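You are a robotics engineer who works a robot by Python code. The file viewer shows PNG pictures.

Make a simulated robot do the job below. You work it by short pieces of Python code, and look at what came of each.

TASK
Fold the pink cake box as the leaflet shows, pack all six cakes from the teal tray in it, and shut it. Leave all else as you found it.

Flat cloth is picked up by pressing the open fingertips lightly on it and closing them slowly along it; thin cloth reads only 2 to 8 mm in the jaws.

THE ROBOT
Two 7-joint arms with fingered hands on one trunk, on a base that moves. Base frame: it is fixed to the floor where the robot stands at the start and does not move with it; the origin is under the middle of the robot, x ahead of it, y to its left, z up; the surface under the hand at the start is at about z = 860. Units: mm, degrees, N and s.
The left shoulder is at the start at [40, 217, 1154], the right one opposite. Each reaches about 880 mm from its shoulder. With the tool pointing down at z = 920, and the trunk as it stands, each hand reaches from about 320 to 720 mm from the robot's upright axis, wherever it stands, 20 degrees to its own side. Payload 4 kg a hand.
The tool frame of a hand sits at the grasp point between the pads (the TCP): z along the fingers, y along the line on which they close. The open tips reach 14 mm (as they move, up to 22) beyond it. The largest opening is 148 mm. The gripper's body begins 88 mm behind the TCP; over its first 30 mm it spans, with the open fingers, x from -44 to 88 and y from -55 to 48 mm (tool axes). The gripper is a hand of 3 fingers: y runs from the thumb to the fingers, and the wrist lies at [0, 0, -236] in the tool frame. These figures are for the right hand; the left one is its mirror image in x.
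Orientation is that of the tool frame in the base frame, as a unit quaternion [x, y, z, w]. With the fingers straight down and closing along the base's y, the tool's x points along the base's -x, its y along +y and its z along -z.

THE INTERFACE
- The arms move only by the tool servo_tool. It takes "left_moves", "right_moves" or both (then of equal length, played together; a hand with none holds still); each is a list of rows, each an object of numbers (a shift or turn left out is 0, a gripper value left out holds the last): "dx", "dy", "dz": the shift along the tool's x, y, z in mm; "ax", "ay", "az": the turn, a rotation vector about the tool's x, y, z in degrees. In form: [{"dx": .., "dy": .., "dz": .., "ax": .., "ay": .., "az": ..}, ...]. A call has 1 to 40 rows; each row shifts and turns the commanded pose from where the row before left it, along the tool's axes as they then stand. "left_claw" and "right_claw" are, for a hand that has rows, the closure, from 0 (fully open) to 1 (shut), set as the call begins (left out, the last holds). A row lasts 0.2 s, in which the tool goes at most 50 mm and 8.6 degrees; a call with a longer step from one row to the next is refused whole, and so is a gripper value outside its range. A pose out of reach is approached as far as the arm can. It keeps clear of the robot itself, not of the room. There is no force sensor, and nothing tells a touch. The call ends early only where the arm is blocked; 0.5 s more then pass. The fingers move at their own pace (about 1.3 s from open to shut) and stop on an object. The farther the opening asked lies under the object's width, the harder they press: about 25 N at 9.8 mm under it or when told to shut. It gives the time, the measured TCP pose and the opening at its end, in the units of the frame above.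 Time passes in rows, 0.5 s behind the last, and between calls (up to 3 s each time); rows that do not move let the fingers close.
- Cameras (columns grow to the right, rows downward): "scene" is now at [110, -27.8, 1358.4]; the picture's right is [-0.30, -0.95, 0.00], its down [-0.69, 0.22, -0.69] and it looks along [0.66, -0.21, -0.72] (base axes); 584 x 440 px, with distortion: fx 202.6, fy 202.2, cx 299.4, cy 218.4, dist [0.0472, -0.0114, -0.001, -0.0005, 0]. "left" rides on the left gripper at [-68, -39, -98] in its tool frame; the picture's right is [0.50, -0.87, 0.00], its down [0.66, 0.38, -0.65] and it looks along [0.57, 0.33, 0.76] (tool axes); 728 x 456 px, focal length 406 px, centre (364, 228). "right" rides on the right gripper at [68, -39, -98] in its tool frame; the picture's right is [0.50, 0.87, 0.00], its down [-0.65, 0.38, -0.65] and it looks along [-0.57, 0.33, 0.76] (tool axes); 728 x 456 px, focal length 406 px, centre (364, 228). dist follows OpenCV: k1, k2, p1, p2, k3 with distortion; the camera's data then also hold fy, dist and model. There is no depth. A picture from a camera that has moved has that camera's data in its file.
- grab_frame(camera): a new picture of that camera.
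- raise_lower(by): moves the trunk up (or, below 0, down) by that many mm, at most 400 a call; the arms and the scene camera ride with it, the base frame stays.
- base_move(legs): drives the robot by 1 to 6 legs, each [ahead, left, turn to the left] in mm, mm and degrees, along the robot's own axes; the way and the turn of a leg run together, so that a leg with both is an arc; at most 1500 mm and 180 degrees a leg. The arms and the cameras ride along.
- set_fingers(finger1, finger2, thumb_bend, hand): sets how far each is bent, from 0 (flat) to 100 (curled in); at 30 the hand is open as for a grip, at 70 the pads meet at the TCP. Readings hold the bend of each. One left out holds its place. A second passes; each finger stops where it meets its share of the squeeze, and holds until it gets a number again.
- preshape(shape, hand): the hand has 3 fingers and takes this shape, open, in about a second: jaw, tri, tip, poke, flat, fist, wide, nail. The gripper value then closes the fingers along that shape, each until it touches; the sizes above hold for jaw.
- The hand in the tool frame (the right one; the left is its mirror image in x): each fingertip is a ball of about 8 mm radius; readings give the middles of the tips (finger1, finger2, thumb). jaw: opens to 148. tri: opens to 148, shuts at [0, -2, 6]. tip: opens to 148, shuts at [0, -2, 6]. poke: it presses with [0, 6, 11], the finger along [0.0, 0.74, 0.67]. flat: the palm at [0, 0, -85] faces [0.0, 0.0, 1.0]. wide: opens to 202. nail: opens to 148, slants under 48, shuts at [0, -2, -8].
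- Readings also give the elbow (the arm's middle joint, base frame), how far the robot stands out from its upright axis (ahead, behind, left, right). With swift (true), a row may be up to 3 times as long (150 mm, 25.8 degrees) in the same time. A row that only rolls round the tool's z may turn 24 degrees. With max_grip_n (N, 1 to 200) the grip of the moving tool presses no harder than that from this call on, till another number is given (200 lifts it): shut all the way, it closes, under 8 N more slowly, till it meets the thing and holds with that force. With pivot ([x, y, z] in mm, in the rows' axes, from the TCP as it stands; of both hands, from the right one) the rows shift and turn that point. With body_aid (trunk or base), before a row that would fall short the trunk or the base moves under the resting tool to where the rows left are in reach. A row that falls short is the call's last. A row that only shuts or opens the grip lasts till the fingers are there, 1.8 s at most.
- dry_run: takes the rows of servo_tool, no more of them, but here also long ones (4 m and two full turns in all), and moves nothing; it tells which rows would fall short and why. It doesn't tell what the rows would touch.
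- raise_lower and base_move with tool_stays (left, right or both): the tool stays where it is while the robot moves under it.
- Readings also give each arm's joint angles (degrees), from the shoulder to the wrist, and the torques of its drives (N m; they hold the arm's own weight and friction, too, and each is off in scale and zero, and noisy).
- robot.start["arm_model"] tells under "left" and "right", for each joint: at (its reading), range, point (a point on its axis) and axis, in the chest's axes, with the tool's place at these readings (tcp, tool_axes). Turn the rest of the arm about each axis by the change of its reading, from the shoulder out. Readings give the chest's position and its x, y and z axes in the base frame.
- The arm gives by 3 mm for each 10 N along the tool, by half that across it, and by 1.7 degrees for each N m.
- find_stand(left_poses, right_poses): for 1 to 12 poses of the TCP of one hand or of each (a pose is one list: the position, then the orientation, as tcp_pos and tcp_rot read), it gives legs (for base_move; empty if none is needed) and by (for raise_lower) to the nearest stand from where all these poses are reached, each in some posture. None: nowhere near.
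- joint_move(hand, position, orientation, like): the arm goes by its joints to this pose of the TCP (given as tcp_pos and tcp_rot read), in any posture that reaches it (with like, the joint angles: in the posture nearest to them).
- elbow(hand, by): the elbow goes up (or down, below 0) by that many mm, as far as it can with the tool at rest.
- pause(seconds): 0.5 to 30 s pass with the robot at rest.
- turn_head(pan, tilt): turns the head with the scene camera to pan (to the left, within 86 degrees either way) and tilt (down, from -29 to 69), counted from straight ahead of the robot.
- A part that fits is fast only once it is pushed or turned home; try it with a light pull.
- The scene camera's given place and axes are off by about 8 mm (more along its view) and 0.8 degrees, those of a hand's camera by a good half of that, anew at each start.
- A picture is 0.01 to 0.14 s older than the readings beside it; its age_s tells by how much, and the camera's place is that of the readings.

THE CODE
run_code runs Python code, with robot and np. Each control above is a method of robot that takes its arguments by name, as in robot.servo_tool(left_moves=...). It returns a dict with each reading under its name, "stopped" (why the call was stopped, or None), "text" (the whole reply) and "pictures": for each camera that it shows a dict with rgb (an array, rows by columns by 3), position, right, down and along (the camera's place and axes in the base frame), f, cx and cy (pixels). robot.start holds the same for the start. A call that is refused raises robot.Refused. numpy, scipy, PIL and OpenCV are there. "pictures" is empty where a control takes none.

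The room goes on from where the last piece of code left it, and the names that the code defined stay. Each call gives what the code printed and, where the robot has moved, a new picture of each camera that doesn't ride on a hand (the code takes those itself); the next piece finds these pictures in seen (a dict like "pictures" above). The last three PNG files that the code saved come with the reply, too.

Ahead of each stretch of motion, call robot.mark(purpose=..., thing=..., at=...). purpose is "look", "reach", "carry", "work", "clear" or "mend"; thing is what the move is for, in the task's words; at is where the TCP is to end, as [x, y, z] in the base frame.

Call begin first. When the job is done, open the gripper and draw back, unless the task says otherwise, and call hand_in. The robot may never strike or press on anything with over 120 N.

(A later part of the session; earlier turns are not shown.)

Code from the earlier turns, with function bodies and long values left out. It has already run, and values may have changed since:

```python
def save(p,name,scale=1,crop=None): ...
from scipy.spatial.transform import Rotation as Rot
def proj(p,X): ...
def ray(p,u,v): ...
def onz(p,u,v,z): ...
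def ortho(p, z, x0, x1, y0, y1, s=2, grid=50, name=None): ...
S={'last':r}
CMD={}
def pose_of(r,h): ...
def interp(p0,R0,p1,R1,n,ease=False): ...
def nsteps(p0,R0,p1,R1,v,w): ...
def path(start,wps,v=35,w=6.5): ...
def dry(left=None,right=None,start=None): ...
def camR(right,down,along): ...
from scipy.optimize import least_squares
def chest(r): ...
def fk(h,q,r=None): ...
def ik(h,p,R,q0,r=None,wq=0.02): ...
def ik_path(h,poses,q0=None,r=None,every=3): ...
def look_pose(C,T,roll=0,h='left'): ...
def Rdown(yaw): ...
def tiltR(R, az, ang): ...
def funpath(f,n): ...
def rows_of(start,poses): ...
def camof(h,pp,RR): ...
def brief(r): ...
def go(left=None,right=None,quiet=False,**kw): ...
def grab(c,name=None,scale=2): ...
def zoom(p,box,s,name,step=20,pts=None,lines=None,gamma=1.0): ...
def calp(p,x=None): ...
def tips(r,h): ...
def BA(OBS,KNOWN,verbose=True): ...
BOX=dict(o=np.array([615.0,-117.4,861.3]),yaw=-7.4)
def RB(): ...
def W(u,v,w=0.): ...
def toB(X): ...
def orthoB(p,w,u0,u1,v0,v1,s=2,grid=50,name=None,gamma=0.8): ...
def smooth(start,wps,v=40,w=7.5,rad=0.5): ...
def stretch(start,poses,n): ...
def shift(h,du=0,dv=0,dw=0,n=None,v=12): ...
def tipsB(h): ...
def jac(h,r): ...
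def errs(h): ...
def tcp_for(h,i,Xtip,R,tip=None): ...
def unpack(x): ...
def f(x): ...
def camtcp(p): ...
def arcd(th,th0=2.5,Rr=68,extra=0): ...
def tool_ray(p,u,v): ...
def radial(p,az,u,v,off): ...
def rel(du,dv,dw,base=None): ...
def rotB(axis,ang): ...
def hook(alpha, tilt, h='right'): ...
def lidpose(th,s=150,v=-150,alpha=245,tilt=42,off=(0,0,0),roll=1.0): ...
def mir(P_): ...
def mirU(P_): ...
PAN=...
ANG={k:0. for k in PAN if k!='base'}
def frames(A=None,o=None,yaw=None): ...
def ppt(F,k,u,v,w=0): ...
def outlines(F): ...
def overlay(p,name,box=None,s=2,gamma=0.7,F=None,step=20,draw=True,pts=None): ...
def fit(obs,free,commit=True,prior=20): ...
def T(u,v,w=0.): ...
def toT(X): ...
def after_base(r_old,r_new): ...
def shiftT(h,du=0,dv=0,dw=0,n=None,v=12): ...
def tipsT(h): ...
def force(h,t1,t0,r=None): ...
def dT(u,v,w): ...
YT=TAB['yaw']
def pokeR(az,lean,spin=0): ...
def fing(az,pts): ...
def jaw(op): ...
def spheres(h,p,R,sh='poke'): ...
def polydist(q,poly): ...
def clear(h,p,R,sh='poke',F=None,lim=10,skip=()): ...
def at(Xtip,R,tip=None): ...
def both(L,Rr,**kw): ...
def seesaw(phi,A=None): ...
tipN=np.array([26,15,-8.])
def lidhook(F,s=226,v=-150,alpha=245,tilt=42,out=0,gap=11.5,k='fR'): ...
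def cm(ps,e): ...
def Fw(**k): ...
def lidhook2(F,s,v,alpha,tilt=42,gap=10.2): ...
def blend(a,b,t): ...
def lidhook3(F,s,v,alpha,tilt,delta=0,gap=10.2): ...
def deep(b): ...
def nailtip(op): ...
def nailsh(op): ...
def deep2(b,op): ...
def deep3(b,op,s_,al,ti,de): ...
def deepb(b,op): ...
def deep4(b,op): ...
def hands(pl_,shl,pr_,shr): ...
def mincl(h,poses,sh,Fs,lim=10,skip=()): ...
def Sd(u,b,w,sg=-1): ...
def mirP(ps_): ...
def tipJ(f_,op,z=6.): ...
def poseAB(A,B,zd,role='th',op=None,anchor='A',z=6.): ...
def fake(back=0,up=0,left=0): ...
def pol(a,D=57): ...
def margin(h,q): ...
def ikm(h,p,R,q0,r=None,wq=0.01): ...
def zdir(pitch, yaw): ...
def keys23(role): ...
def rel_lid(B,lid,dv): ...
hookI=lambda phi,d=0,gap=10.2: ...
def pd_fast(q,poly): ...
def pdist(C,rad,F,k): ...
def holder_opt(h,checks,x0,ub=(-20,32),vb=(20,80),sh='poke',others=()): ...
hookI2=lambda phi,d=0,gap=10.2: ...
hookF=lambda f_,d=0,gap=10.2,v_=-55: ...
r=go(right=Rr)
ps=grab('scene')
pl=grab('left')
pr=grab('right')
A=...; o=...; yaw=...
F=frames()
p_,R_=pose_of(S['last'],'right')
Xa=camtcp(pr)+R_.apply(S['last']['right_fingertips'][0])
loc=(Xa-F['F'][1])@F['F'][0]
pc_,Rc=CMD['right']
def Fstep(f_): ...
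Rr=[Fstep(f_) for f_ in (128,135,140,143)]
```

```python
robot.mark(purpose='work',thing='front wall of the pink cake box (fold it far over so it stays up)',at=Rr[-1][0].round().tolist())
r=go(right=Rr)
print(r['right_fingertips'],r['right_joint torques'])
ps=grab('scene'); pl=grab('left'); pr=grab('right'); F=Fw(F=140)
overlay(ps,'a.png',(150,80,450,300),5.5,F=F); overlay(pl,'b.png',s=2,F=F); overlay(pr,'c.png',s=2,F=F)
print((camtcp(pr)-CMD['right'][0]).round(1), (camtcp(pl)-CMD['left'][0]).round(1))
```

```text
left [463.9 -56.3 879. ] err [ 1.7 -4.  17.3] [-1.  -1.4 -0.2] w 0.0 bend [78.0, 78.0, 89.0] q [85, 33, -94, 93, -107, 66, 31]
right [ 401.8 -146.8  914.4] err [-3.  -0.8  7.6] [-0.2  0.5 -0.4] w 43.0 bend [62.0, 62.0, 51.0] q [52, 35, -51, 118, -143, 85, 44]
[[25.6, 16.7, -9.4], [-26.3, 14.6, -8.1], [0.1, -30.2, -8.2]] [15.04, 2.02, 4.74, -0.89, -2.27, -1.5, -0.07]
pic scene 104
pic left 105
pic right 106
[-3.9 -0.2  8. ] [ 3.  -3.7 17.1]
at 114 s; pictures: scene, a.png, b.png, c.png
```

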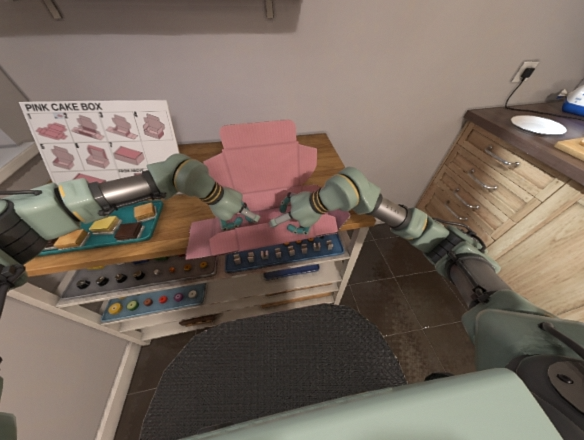

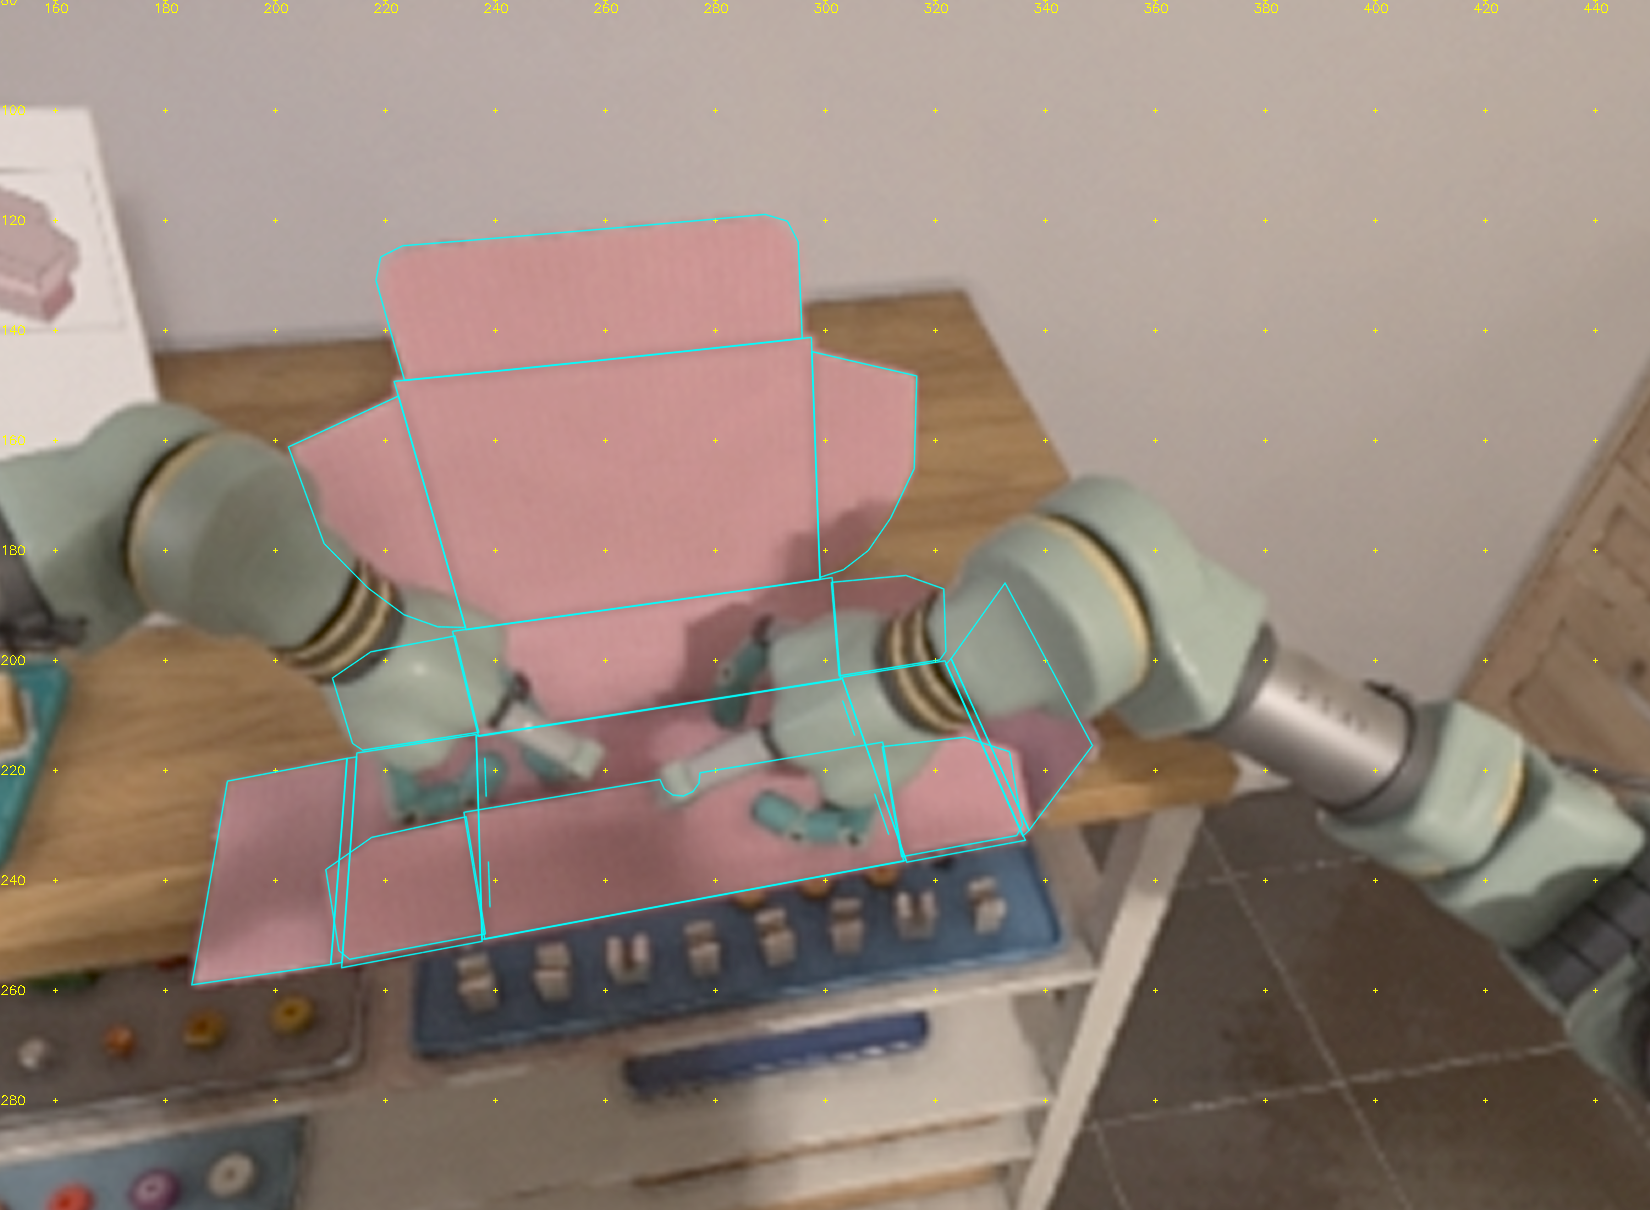

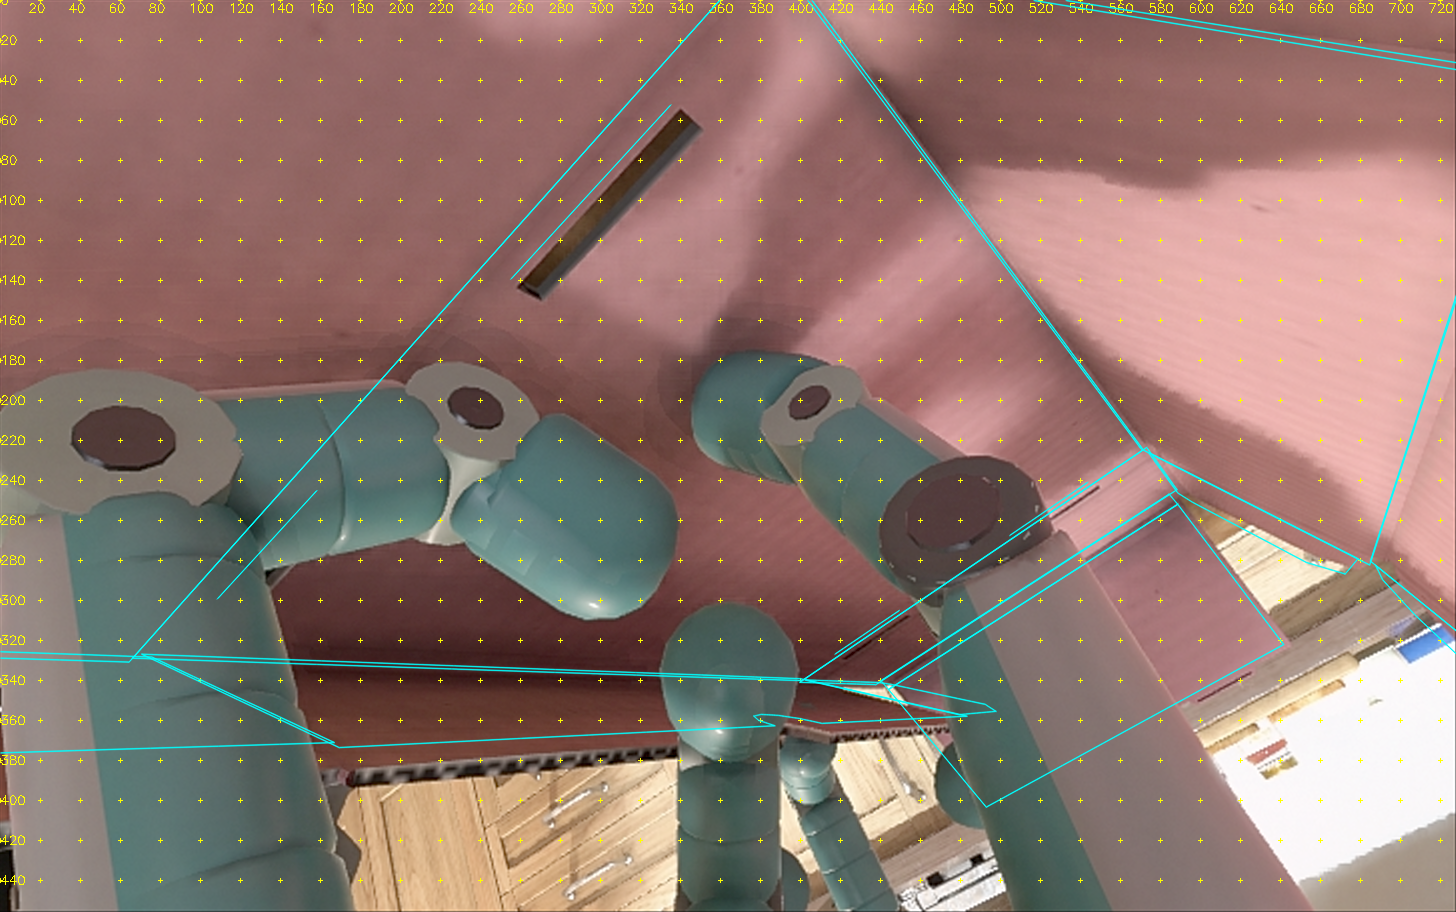

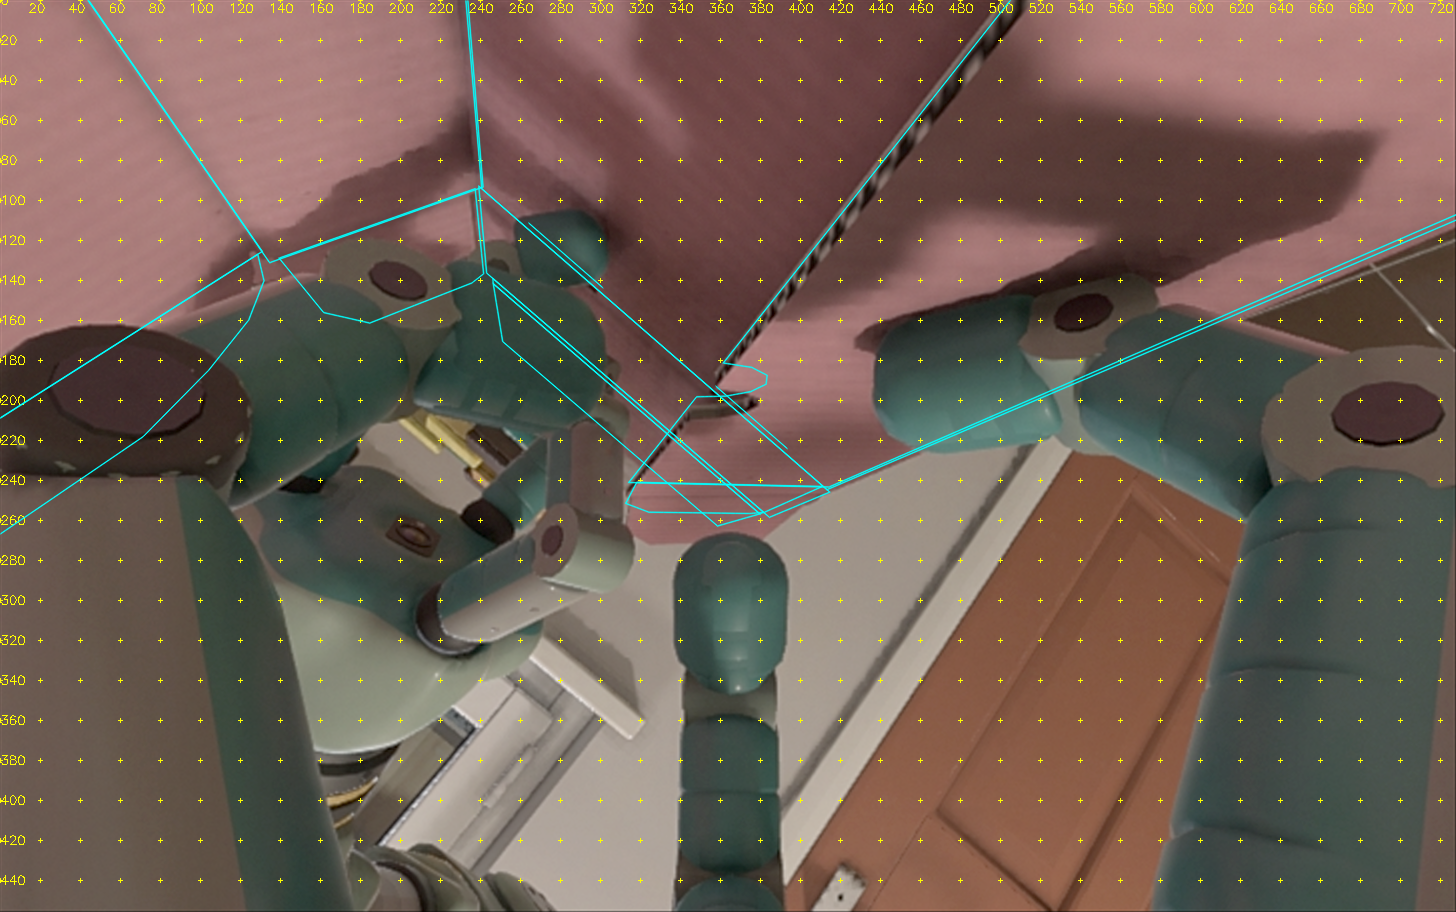

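```python
ANG.update(F=68,eFR=0,eFL=0,sR=53,iR=10)
def tool_sph(h,sh):
    nm,C,rad=spheres(h,np.zeros(3),Rot.identity(),sh); return np.array(nm),C,rad
def shop(op):
    # nail shape at an opening; above 48 it blends into the jaw
    if op<=48: return nailsh(op)
    return nailsh(op)
def earF(ear,e,base=68,**k):
    wall='F' if ear[1]=='F' else 'B'
    th=base+np.interp(e,[0,15,45,90,140,160],[0,14,11,0,-12,-14])
    return Fw(**{ear:e,wall:th},**k)
def ear_tip(F,ear,t,hh,gap=10.2):
    return ppt(F,ear,(76+hh)*(1 if ear[1]=='B' else -1),(114+t)*(1 if ear[2]=='L' else -1),-gap)
def tabled(C,rad):
    q=toT(C); return np.hypot(np.maximum(q[:,2]+1.7,0),np.hypot(np.maximum(-222-q[:,0],0),np.maximum(-362-q[:,1],0)))-rad
def scene_d(C,rad,F,ks,oth=None):
    D={k:pdist(C,rad,F,k) for k in ks}; D['table']=tabled(C,rad)
    if oth is not None: D['hand']=(np.linalg.norm(C[:,None]-oth[0][None],axis=2)-oth[1][None]).min(1)-rad-6
    return D
def ear_eval(h,ear,R_of,sh,tipl,fname,t_of,h_of,Fs,es,oth,verbose=False):
    nm,C0,rad=tool_sph(h,sh); own=np.char.startswith(nm,fname); sd=ear[2]
    ks=['B','lid','f'+sd,'o'+sd,'i'+sd,'F','eF'+sd,'eB'+sd]; out={}
    for F,e in zip(Fs,es):
        p,R=at(ear_tip(F,ear,t_of(e),h_of(e)),R_of(e),tipl); C=p+R.apply(C0)
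        for k,d in scene_d(C,rad,F,ks,oth).items():
            if k==ear: d=np.where(own,np.where(d<-1,d,50),d)
            i=d.argmin(); key=k+':'+nm[i]
            if d[i]<out.get(key,(99,0))[0]: out[key]=(round(float(d[i]),1),e)
    if verbose: print({k:v_ for k,v_ in out.items() if v_[0]<12})
    return min(v_[0] for v_ in out.values())
pl_=pose_of(S['last'],'left'); _,Ch,rh=spheres('left',*pl_,'poke'); OTH=(Ch,rh)
es=[0,15,35,60,90,120,145]
import itertools, time
t0=time.time()
for ear in ('eBR','eFR'):
    Fs=[earF(ear,e) for e in es]; res=[]
    for al,ti,de,op in itertools.product((240,260,275,290,305),(30,42,55),(-40,-20,0,20,40),(46,70)):
        R=hook(al,ti)*Rot.from_euler('z',de,degrees=True)
        res.append((ear_eval('right',ear,lambda e:R,nailsh(op),nailtip(op),'f1',lambda e:58,lambda e:42,Fs,es,OTH),al,ti,de,op))
    res.sort(reverse=True); print(ear,time.time()-t0)
    for x in res[:6]:
        R=hook(x[1],x[2])*Rot.from_euler('z',x[3],degrees=True); print(x,end=' '); ear_eval('right',ear,lambda e:R,nailsh(x[4]),nailtip(x[4]),'f1',lambda e:58,lambda e:42,Fs,es,OTH,True)
```

```text
eBR 3.3776397705078125
(-5.3, 275, 42, -40, 70) {'lid:th0': (9.3, 0), 'fR:th1': (-1.4, 15), 'lid:th1': (7.0, 15), 'iR:f12': (2.1, 35), 'fR:cam': (-5.3, 90), 'lid:cam': (4.7, 145), 'eBR:f10': (-1.6, 145)}
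(-6.1, 275, 55, -40, 70) {'fR:th1': (-4.4, 15), 'iR:f22': (10.6, 0), 'iR:f12': (-5.7, 35), 'fR:cam': (-6.1, 90), 'lid:cam': (4.7, 145), 'eBR:f10': (-3.9, 145)}
(-9.0, 260, 55, -20, 46) {'fR:th0': (-9.0, 35), 'iR:f12': (-2.1, 60), 'iR:f11': (-9.0, 35), 'fR:th1': (9.0, 60), 'fR:cam': (-8.7, 145)}
(-9.0, 240, 30, 0, 46) {'B:f20': (-0.6, 0), 'lid:f20': (6.0, 0), 'fR:f20': (0.6, 0), 'iR:f11': (-6.7, 15), 'eBR:f20': (-7.1, 0), 'fR:palm': (1.2, 15), 'eBR:f10': (-3.8, 15), 'B:th0': (10.1, 60), 'lid:th0': (-5.9, 145), 'fR:th0': (-9.0, 60), 'eBR:th0': (4.6, 60), 'fR:th1': (-3.1, 90)}
(-9.1, 260, 30, 0, 70) {'fR:palm': (-9.1, 35), 'iR:f11': (-8.2, 15), 'eBR:f10': (-2.0, 0), 'B:th0': (9.4, 60), 'lid:th0': (-8.8, 60), 'fR:th2': (-8.7, 60), 'lid:th1': (-6.8, 90), 'fR:cam': (-6.2, 145)}
(-9.2, 260, 55, -20, 70) {'lid:th0': (10.8, 60), 'fR:th2': (4.2, 0), 'fR:th0': (-9.2, 35), 'iR:f11': (-8.8, 35), 'fR:th1': (6.0, 60), 'fR:cam': (-2.8, 145)}
eFR 7.223510265350342
(3.0, 275, 30, 40, 70) {'iR:f12': (11.0, 15), 'F:f20': (3.0, 0), 'eFR:f20': (5.7, 0), 'iR:f11': (3.4, 35)}
(2.3, 240, 42, 0, 70) {'iR:f10': (10.6, 15), 'F:f20': (7.8, 0), 'eFR:f20': (10.4, 0), 'iR:f11': (2.3, 35)}
(0.7, 290, 30, 40, 70) {'F:f20': (2.4, 15), 'eFR:f20': (6.0, 15), 'iR:f11': (0.7, 35)}
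(-0.3, 260, 30, 20, 70) {'F:f20': (-0.3, 0), 'eFR:f20': (4.0, 0), 'iR:f11': (2.5, 35)}
(-0.4, 240, 42, 0, 46) {'iR:f10': (10.6, 15), 'F:f20': (5.8, 0), 'eFR:f20': (-0.4, 0), 'iR:f11': (1.2, 35)}
(-1.3, 275, 30, 20, 70) {'F:f20': (5.4, 15), 'eFR:f20': (8.0, 15), 'iR:f11': (-1.3, 35)}
at 114 s; pictures: none, as the robot has not moved
```

```python
def tipOf(f_,op,h='right',z=-8.):
    t_=tipJ(f_,op,z); return t_*[1 if h=='right' else -1,1,1]
def axis_prior(R,h,azr=(52,125),tir=(10,75)):
    z=(RB().inv()*R).apply([0,0,1]); az=np.degrees(np.arctan2(z[1]*(1 if h=='right' else -1),z[0])); ti=np.degrees(np.arccos(-z[2]))
    return [np.sin(np.radians(ti))*max(0,azr[0]-az,az-azr[1]),max(0,tir[0]-ti,ti-tir[1])]
def ear_opt(h,ear,fname,sh,tipl,R0,es,oth,margin=7,ws=0.12,nfev=25,base=68,x0=None):
    nm,C0,rad=tool_sph(h,sh); own=np.char.startswith(nm,fname); sd=ear[2]
    ks=(['B','lid','f'+sd] if ear[1]=='B' else [])+['i'+sd,'F','eF'+sd]+(['eB'+sd] if ear[1]=='B' else [])
    Fs=[earF(ear,e,base) for e in es]; n=len(es)
    def pose(i,x):
        R=Rot.from_rotvec(np.radians(x[2:5]))*R0; return at(ear_tip(Fs[i],ear,x[0],x[1]),R,tipl)
    def key(i,x):
        p,R=pose(i,x); C=p+R.apply(C0); res=[]
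        for k,d in scene_d(C,rad,Fs[i],ks,oth).items():
            m=np.where(own,0.,margin) if k==ear else margin
            res.append(np.sqrt((np.maximum(m-d,0)**2).sum()*0.5+1e-9))
        top=63-max(0,x[0]-48)*0.52
        res+=[max(0,x[0]-64,48-x[0]),max(0,x[1]-(top-9),22-x[1]),0.05*(x[0]-57),0.03*(x[1]-38)]+axis_prior(R,h)
        return np.array(res)
    def f(X):
        X=X.reshape(n,5); return np.r_[np.concatenate([key(i,X[i]) for i in range(n)]),(np.diff(X,axis=0)*[0.25,0.25,ws,ws,ws]).ravel()]
    def jacf(X):
        X=X.reshape(n,5); m=len(key(0,X[0])); J=np.zeros((n*m+(n-1)*5,n*5))
        for i in range(n):
            k0=key(i,X[i])
            for j in range(5):
                x=X[i].copy(); x[j]+=0.2; J[i*m:(i+1)*m,i*5+j]=(key(i,x)-k0)/0.2
        for i in range(n-1):
            for j,w_ in enumerate([0.25,0.25,ws,ws,ws]): J[n*m+i*5+j,(i+1)*5+j]=w_; J[n*m+i*5+j,i*5+j]=-w_
        return J
    s_=least_squares(f,np.tile([58,42,0,0,0.],n) if x0 is None else x0,jac=jacf,max_nfev=nfev,x_scale=5)
    X=s_.x.reshape(n,5); return s_.cost,[pose(i,X[i]) for i in range(n)],X,Fs
def describe(h,R):
    z=(RB().inv()*R).apply([0,0,1]); az=np.degrees(np.arctan2(z[1],z[0])); ti=np.degrees(np.arccos(-z[2]))
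    R0_=pokeR(az+BOX['yaw']-YT,ti,0); sp=np.degrees((R0_.inv()*R).as_rotvec()[2]); return int(round(az)),int(round(ti)),int(round(-sp))
es=[0,15,32,52,75,100,125,148]
t0=time.time(); RES={}
for fname,op in (('f1',60),('f2',60),('th',60)):
    off={'f1':0,'f2':-120,'th':120}[fname]
    for al,ti,de in ((275,42,-40),(295,50,-20),(280,35,-70)):
        R0=hook(al,ti)*Rot.from_euler('z',de+off,degrees=True)
        c,P_,X,Fs=ear_opt('right','eBR',fname,nailsh(op),tipOf(fname,op),R0,es,OTH)
        RES[(fname,al,ti,de)]=(c,P_,X,Fs); print(fname,al,ti,de,round(c,1),[describe('right',P_[i][1]) for i in (0,2,4,7)],X[[0,2,4,7],:2].round().tolist(),round(time.time()-t0))
print(describe('right',CMD['right'][1]))
```

```text
f1 275 42 -40 0.9 [(92, 46, -12), (93, 45, -13), (84, 51, -13), (84, 43, -17)] [[56.0, 45.0], [56.0, 46.0], [57.0, 45.0], [57.0, 44.0]] 3
f1 295 50 -20 77.8 [(121, 75, -59), (118, 56, -26), (108, 53, -35), (85, 43, -17)] [[64.0, 41.0], [63.0, 40.0], [60.0, 42.0], [55.0, 41.0]] 7
f1 280 35 -70 12.4 [(113, 46, 17), (94, 31, 40), (68, 23, 32), (59, 28, 38)] [[64.0, 38.0], [64.0, 36.0], [61.0, 40.0], [60.0, 41.0]] 10
f2 275 42 -40 0.0 [(83, 28, 112), (83, 28, 112), (83, 28, 112), (83, 28, 112)] [[57.0, 38.0], [57.0, 38.0], [57.0, 38.0], [57.0, 38.0]] 12
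f2 295 50 -20 10.1 [(94, 43, 71), (99, 42, 99), (108, 44, 87), (103, 41, 78)] [[61.0, 47.0], [60.0, 45.0], [59.0, 44.0], [58.0, 43.0]] 15
f2 280 35 -70 6.9 [(100, 16, 153), (92, 14, 161), (98, 11, 127), (52, 18, 162)] [[63.0, 30.0], [64.0, 29.0], [61.0, 32.0], [60.0, 33.0]] 18
th 275 42 -40 0.0 [(85, 29, -128), (85, 29, -128), (85, 29, -128), (85, 29, -128)] [[57.0, 38.0], [57.0, 38.0], [57.0, 38.0], [57.0, 38.0]] 19
th 295 50 -20 10.1 [(94, 43, -169), (99, 42, -141), (108, 44, -154), (103, 41, -162)] [[61.0, 47.0], [60.0, 45.0], [59.0, 44.0], [58.0, 43.0]] 22
th 280 35 -70 8.5 [(125, 26, -107), (125, 23, -108), (109, 19, -125), (63, 22, -91)] [[63.0, 33.0], [64.0, 33.0], [61.0, 37.0], [60.0, 37.0]] 24
(57, 45, -60)
at 114 s; pictures: none, as the robot has not moved
```

```python
def show(h,P_,Fs,sh,lim=8,oth=None):
    for ps_,F in zip(P_,Fs): print('   ',describe(h,ps_[1]),clear(h,*ps_,sh,F=F,lim=lim))
EAR={}
for ear,fname,starts in (('eBR','f1',((275,42,-40),(268,50,-50))),('eFR','f1',((240,42,0),(235,50,10),(255,35,20))),('eFR','f2',((265,45,-60),(260,45,-80)))):
    for al,ti,de in starts:
        R0=hook(al,ti)*Rot.from_euler('z',de,degrees=True)
        c,P_,X,Fs=ear_opt('right',ear,fname,nailsh(46),tipOf(fname,46),R0,es,OTH)
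        EAR[(ear,fname,al)]=(c,P_,X,Fs); print(ear,fname,al,ti,de,round(c,1),[describe('right',P_[i][1]) for i in (0,2,4,7)],X[[0,2,4,7],:2].round().tolist())
```

```text
eBR f1 275 42 -40 0.8 [(88, 46, -9), (90, 45, -10), (82, 50, -10), (83, 41, -12)] [[55.0, 46.0], [55.0, 46.0], [56.0, 46.0], [57.0, 45.0]]
eBR f1 268 50 -50 0.6 [(89, 44, -8), (89, 44, -8), (80, 49, -6), (78, 47, -8)] [[55.0, 45.0], [55.0, 45.0], [56.0, 44.0], [56.0, 44.0]]
eFR f1 240 42 0 0.3 [(59, 47, -59), (58, 45, -58), (57, 43, -57), (58, 42, -55)] [[55.0, 47.0], [55.0, 46.0], [55.0, 46.0], [56.0, 45.0]]
eFR f1 235 50 10 0.4 [(54, 54, -61), (52, 51, -59), (53, 49, -56), (56, 46, -51)] [[55.0, 44.0], [55.0, 44.0], [55.0, 43.0], [55.0, 43.0]]
eFR f1 255 35 20 0.4 [(67, 44, -66), (65, 42, -66), (66, 41, -66), (67, 41, -65)] [[54.0, 47.0], [54.0, 47.0], [55.0, 46.0], [55.0, 45.0]]
eFR f2 265 45 -60 12.5 [(54, 25, -16), (65, 21, -25), (70, 18, 8), (111, 22, -18)] [[64.0, 24.0], [64.0, 22.0], [61.0, 28.0], [60.0, 30.0]]
eFR f2 260 45 -80 0.1 [(82, 35, 19), (84, 35, 20), (86, 34, 19), (90, 33, 17)] [[57.0, 38.0], [57.0, 38.0], [57.0, 38.0], [57.0, 38.0]]
at 114 s; pictures: none, as the robot has not moved
```

```python
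ERR=np.array([-1.5,1.0,1.2]); Rc=CMD['right'][1]
ANG.update(F=68)
wallF=lambda f_,v_=-42,hh=52,gap=10.2: at(ppt(Fw(F=f_),'F',-76-hh,v_,-gap),Rc,tipN)
es2=[5,15,28,42,58,75,93,111,128,141,149]
fold=[at(ear_tip(earF('eFR',e),'eFR',55,46),Rc,tipN) for e in es2]
app=[wallF(130)+(12,),wallF(110)+(20,),wallF(88)+(22,),wallF(66,-55,50)+(24,),wallF(60,-120,47,12)+(40,),at(ear_tip(Fw(F=66),'eFR',55,46,12),Rc,tipN)+(35,)]
A_=smooth(CMD['right'],[cm(a[:2],ERR)+a[2:] for a in app],v=30)
for i,ps_ in enumerate(A_): print(i,toB(ps_[0]+ERR+ps_[1].apply(tipN)).round(0),clear('right',ps_[0]+ERR,ps_[1],'nail46',lim=6) if i>3 else '')
print(mincl('right',fold,'nail46',[earF('eFR',e) for e in es2],lim=8))
B_=[cm(a,ERR) for a in fold]
dry(right=A_+B_)
```

```text
0 [-46. -43.  35.] 
1 [-52. -42.  45.] 
2 [-67. -42.  51.] 
3 [-86. -44.  50.] 
4 [-102.  -56.   43.] {'F:f10': -2.4, 'F:f20': 3.7}
5 [-107.  -86.   38.] {'F:f10': 4.9, 'F:f20': 2.8}
6 [-109. -122.   35.] {'F:f20': 2.5}
7 [-107. -154.   36.] {'F:f20': 1.1, 'eFR:f10': 4.9, 'eFR:f20': 3.3}
8 [-105. -169.   37.] {'eFR:f10': 3.4, 'eFR:f20': 3.4}
{'F:f20': 7.7, 'eFR:f10': -2.6, 'eFR:f20': 3.5, 'iR:f11': 5.7, 'iR:f12': 5.7, 'eFR:f11': -2.6, 'F:f11': 6.3, 'F:f12': 6.3, 'eFR:f12': 3.3}
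every row is in reach
right fingertips at the last pose, as now bent (base frame): [[355.0, -191.0, 921.0], [356.0, -151.0, 952.0], [397.0, -183.0, 952.0]]
at 114 s; pictures: scene
```

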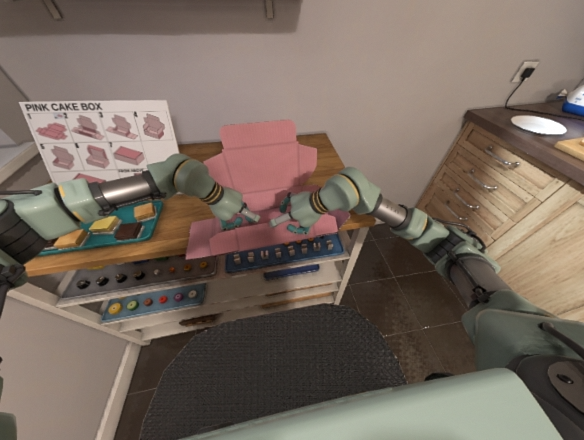

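```python
Rz=lambda a: Rot.from_euler('z',a,degrees=True)
fold=[at(ear_tip(earF('eFR',e),'eFR',53,np.interp(e,[0,60,149],[50,48,46])),Rz(np.interp(e,[60,149],[0,18]))*Rc,tipN) for e in es2]
app=[wallF(130)+(12,),wallF(110)+(20,),wallF(88,hh=54)+(22,),wallF(66,-55,56)+(24,),wallF(61,-120,54,12)+(40,),at(ear_tip(Fw(F=66),'eFR',53,52,12),Rc,tipN)+(35,)]
A_=smooth(CMD['right'],[cm(a[:2],ERR)+a[2:] for a in app],v=30); B_=[cm(a,ERR) for a in fold]
print(mincl('right',[(a[0]+ERR,a[1]) for a in A_[5:]],'nail46',frames(),lim=8),mincl('right',fold,'nail46',[earF('eFR',e) for e in es2],lim=8))
robot.mark(purpose='reach',thing='front right ear of the pink cake box',at=A_[-1][0].round().tolist())
r=go(right=A_,quiet=True); p1=grab('scene'); p2=grab('left')
robot.mark(purpose='work',thing='front right ear of the pink cake box (fold it in)',at=B_[-1][0].round().tolist())
r=go(right=B_)
ps=grab('scene'); pl=grab('left'); pr=grab('right'); F=earF('eFR',149)
overlay(p1,'a.png',(170,110,400,280),7); overlay(ps,'b.png',(170,110,400,280),7,F=F); overlay(pr,'c.png',s=2,F=F)
```

```text
{'F:f10': 4.8, 'eFR:f10': 3.6, 'F:f20': 6.8} {'eFR:f10': -0.0, 'eFR:f20': 7.3, 'eFR:f11': 2.7}
pic scene 107
pic left 108
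left [466.7 -56.4 878.6] err [ 4.5 -4.1 16.9] [-1.1 -1.1 -0.2] w 0.0 bend [78.0, 78.0, 89.0] q [85, 33, -94, 94, -107, 66, 32]
right [ 365.4 -168.5  936.8] err [-0.5  1.1  2.9] [-0.1  0.2 -0.4] w 42.3 bend [62.0, 62.0, 51.0] q [55, 41, -50, 116, -121, 84, 21]
pic scene 109
pic left 110
pic right 111
at 120 s; pictures: scene, a.png, b.png, c.png
```

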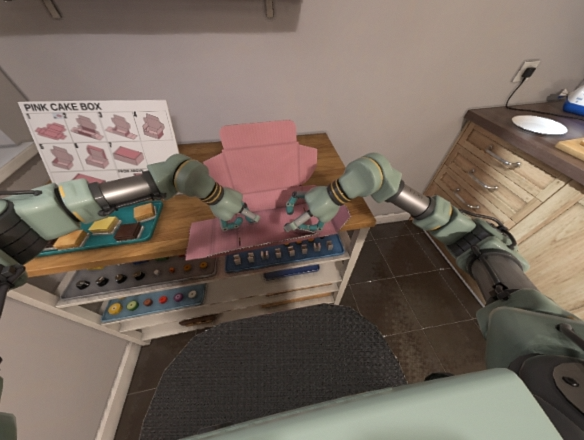

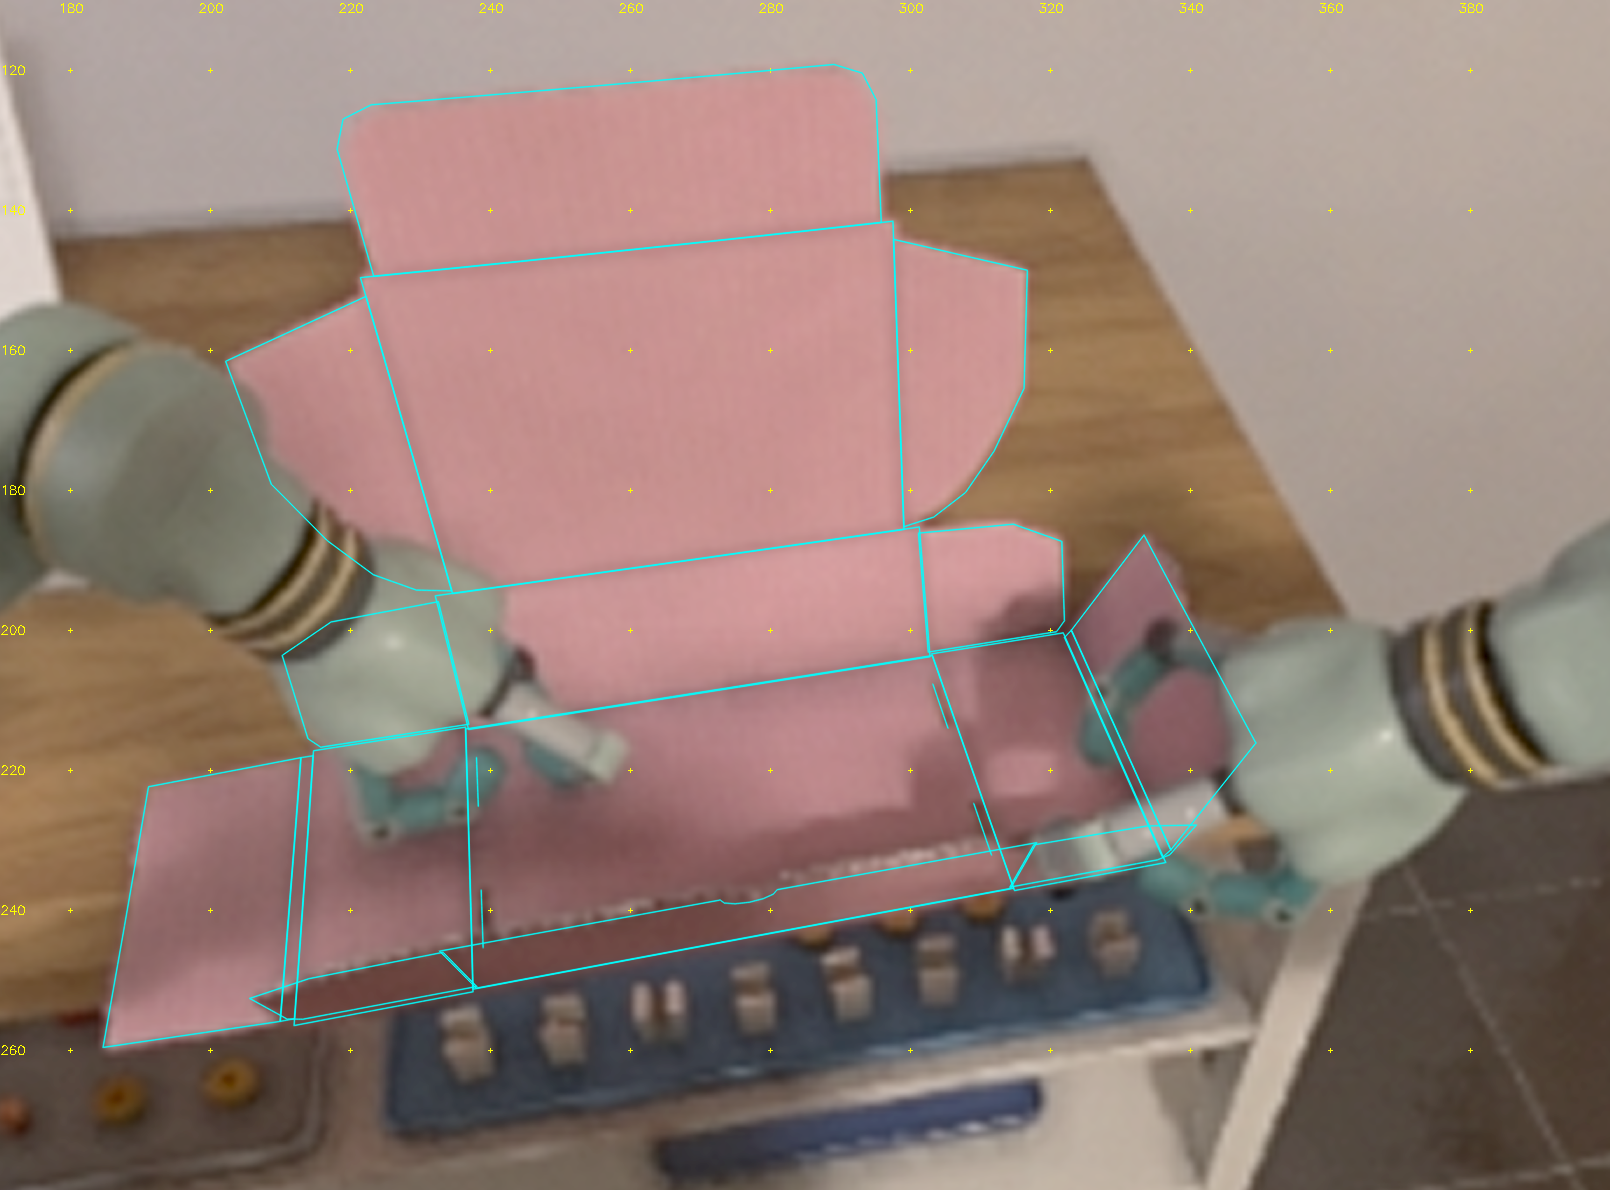

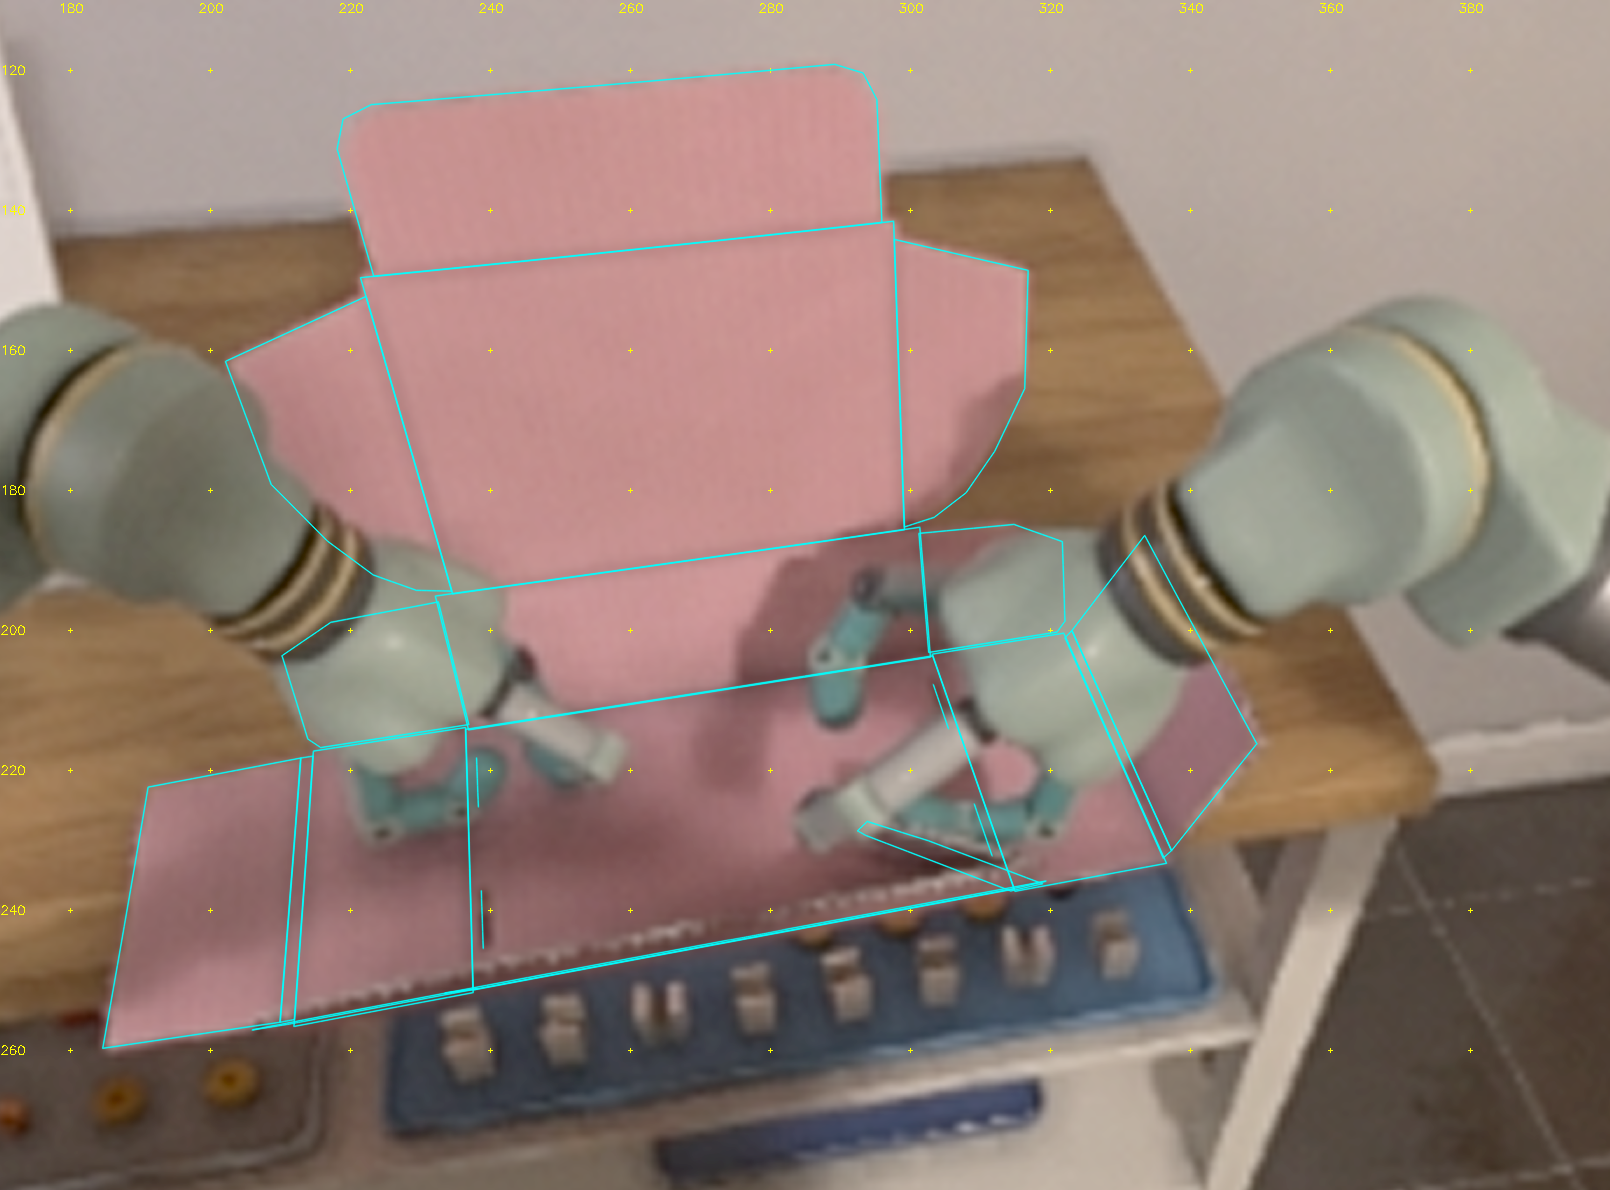

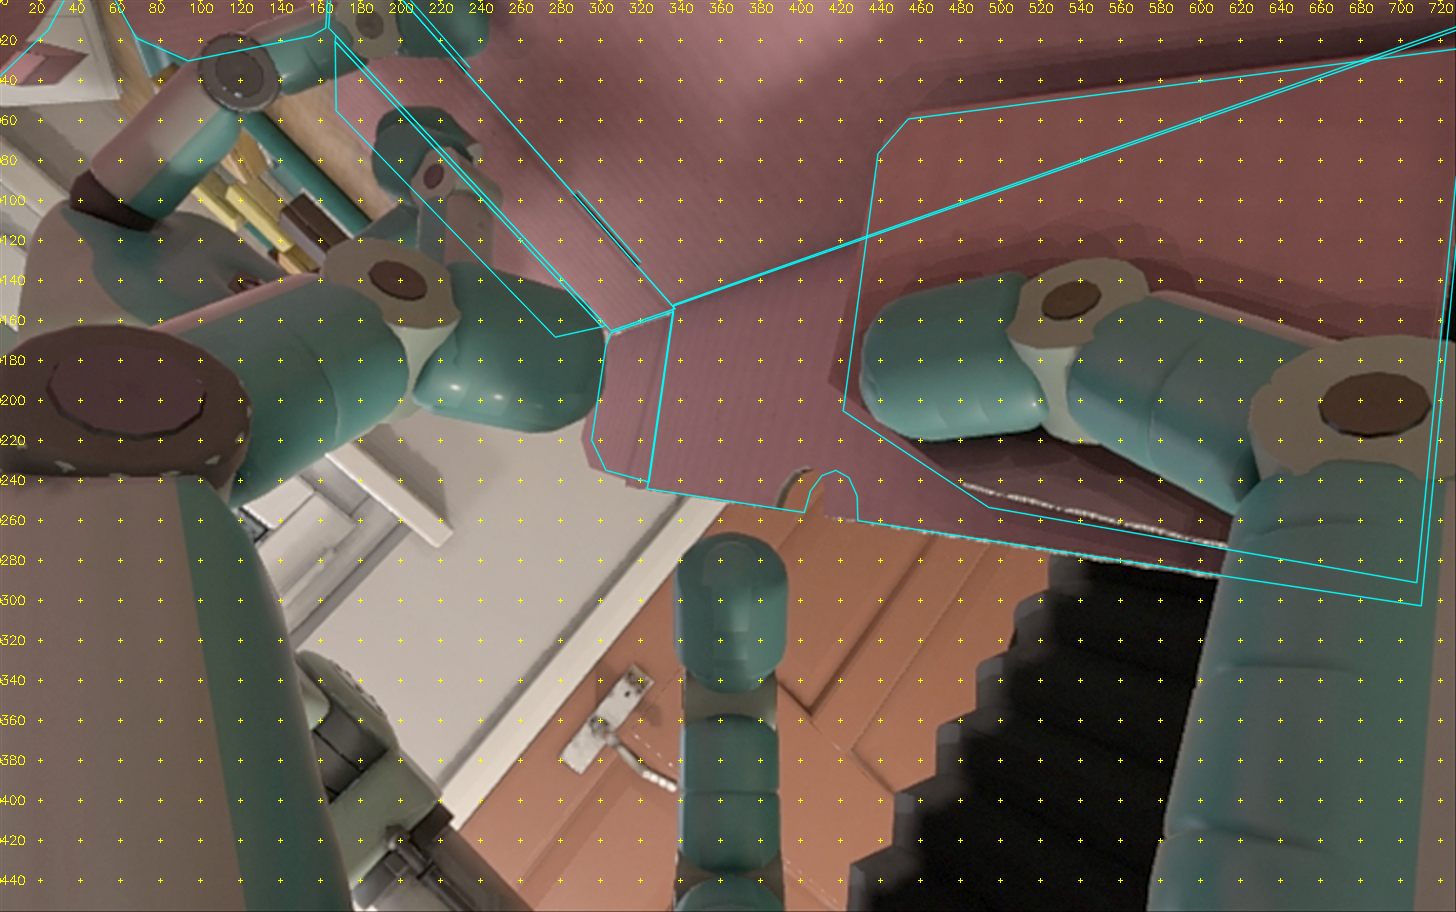

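```python
ANG.update(F=57,eFR=152,eFL=-2)
A,o,yaw=fit({111:{('eFR',-126.5,-186.5,-1.7):(414,190),('eFR',-139,-162,-1.7):(478,242),('eFR',-84,-186.4,-1.7):(436,76),'nR':(411,258),'nL':(388,254),'FWl':(314,243),'sLFb':(287,95),'sLFf':(320,131),'LFEa':(291,217)},
 109:{'Lfa':(202.5,161.5),'Rfa':(316.8,148.7),'LIf':(185,259.5),'LIb':(191.3,222.3),'RIf':(350,216)}},['F','eFR','eFL','x','y','yaw'],commit=False)
F=frames(A,o,yaw); p_,R_=pose_of(S['last'],'right'); Xa=camtcp(pr)+R_.apply(S['last']['right_fingertips'][0])
print(((Xa-F['eFR'][1])@F['eFR'][0]).round(1))
ANG.update(F=70,eFR=0,eFL=-2)
def earF(ear,e,base=None,**k):
    wall='F' if ear[1]=='F' else 'B'; base=base or ANG[wall]
    th=base+np.interp(e,[0,15,45,90,150,175],[0,14,11,0,-13,-17])
    return Fw(**{ear:e,wall:th},**k)
Rn=CMD['right'][1]
for az in (15,30,45):
    seq=[at(ear_tip(earF('eFR',e),'eFR',53,44),Rz(np.interp(e,[150,174],[0,az]))*Rn,tipN) for e in (156,163,169,174)]
    print(az,describe('right',seq[-1][1]),mincl('right',seq,'nail46',[earF('eFR',e) for e in (156,163,169,174)],lim=12),hands(pl_,'poke',seq[-1],'nail46'))
```

```text
res [-0.3, 1.4, -0.2, 0.0, 2.2, -1.4, 1.0, -0.4, 0.1, -0.3, -0.5, -0.5, 0.3, 0.0, -0.4, -0.2, -0.1, 0.6, -0.5, -0.1, -0.1, 0.0, -0.8, -0.0, -0.4, -0.1, -0.8, 0.5]
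[ 433.8 -125.2  861.8] -4.67 {'F': np.float64(61.4), 'eFL': np.float64(-1.5), 'eFR': np.float64(153.6), 'B': np.float64(68.1), 'lid': np.float64(14.4), 'sR': 53, 'iR': 10}
[-126.2 -164.3  -12.8]
15 (90, 45, -60) {'eFR:f10': -2.3, 'eFR:f11': -2.3, 'F:f10': 2.0, 'F:f11': 2.0, 'eFR:f12': 6.6, 'F:f12': 7.6} (65.5, 'f21', 'th0')
30 (105, 45, -60) {'eFR:f10': -0.0, 'eFR:f11': 1.8, 'F:f10': 6.1, 'F:f11': 6.1} (59.3, 'f21', 'th0')
45 (120, 45, -60) {'eFR:f10': -0.0, 'eFR:f11': 3.3, 'F:f10': 6.4, 'F:f11': 10.0} (58.8, 'f21', 'th0')
at 120 s; pictures: none, as the robot has not moved
```

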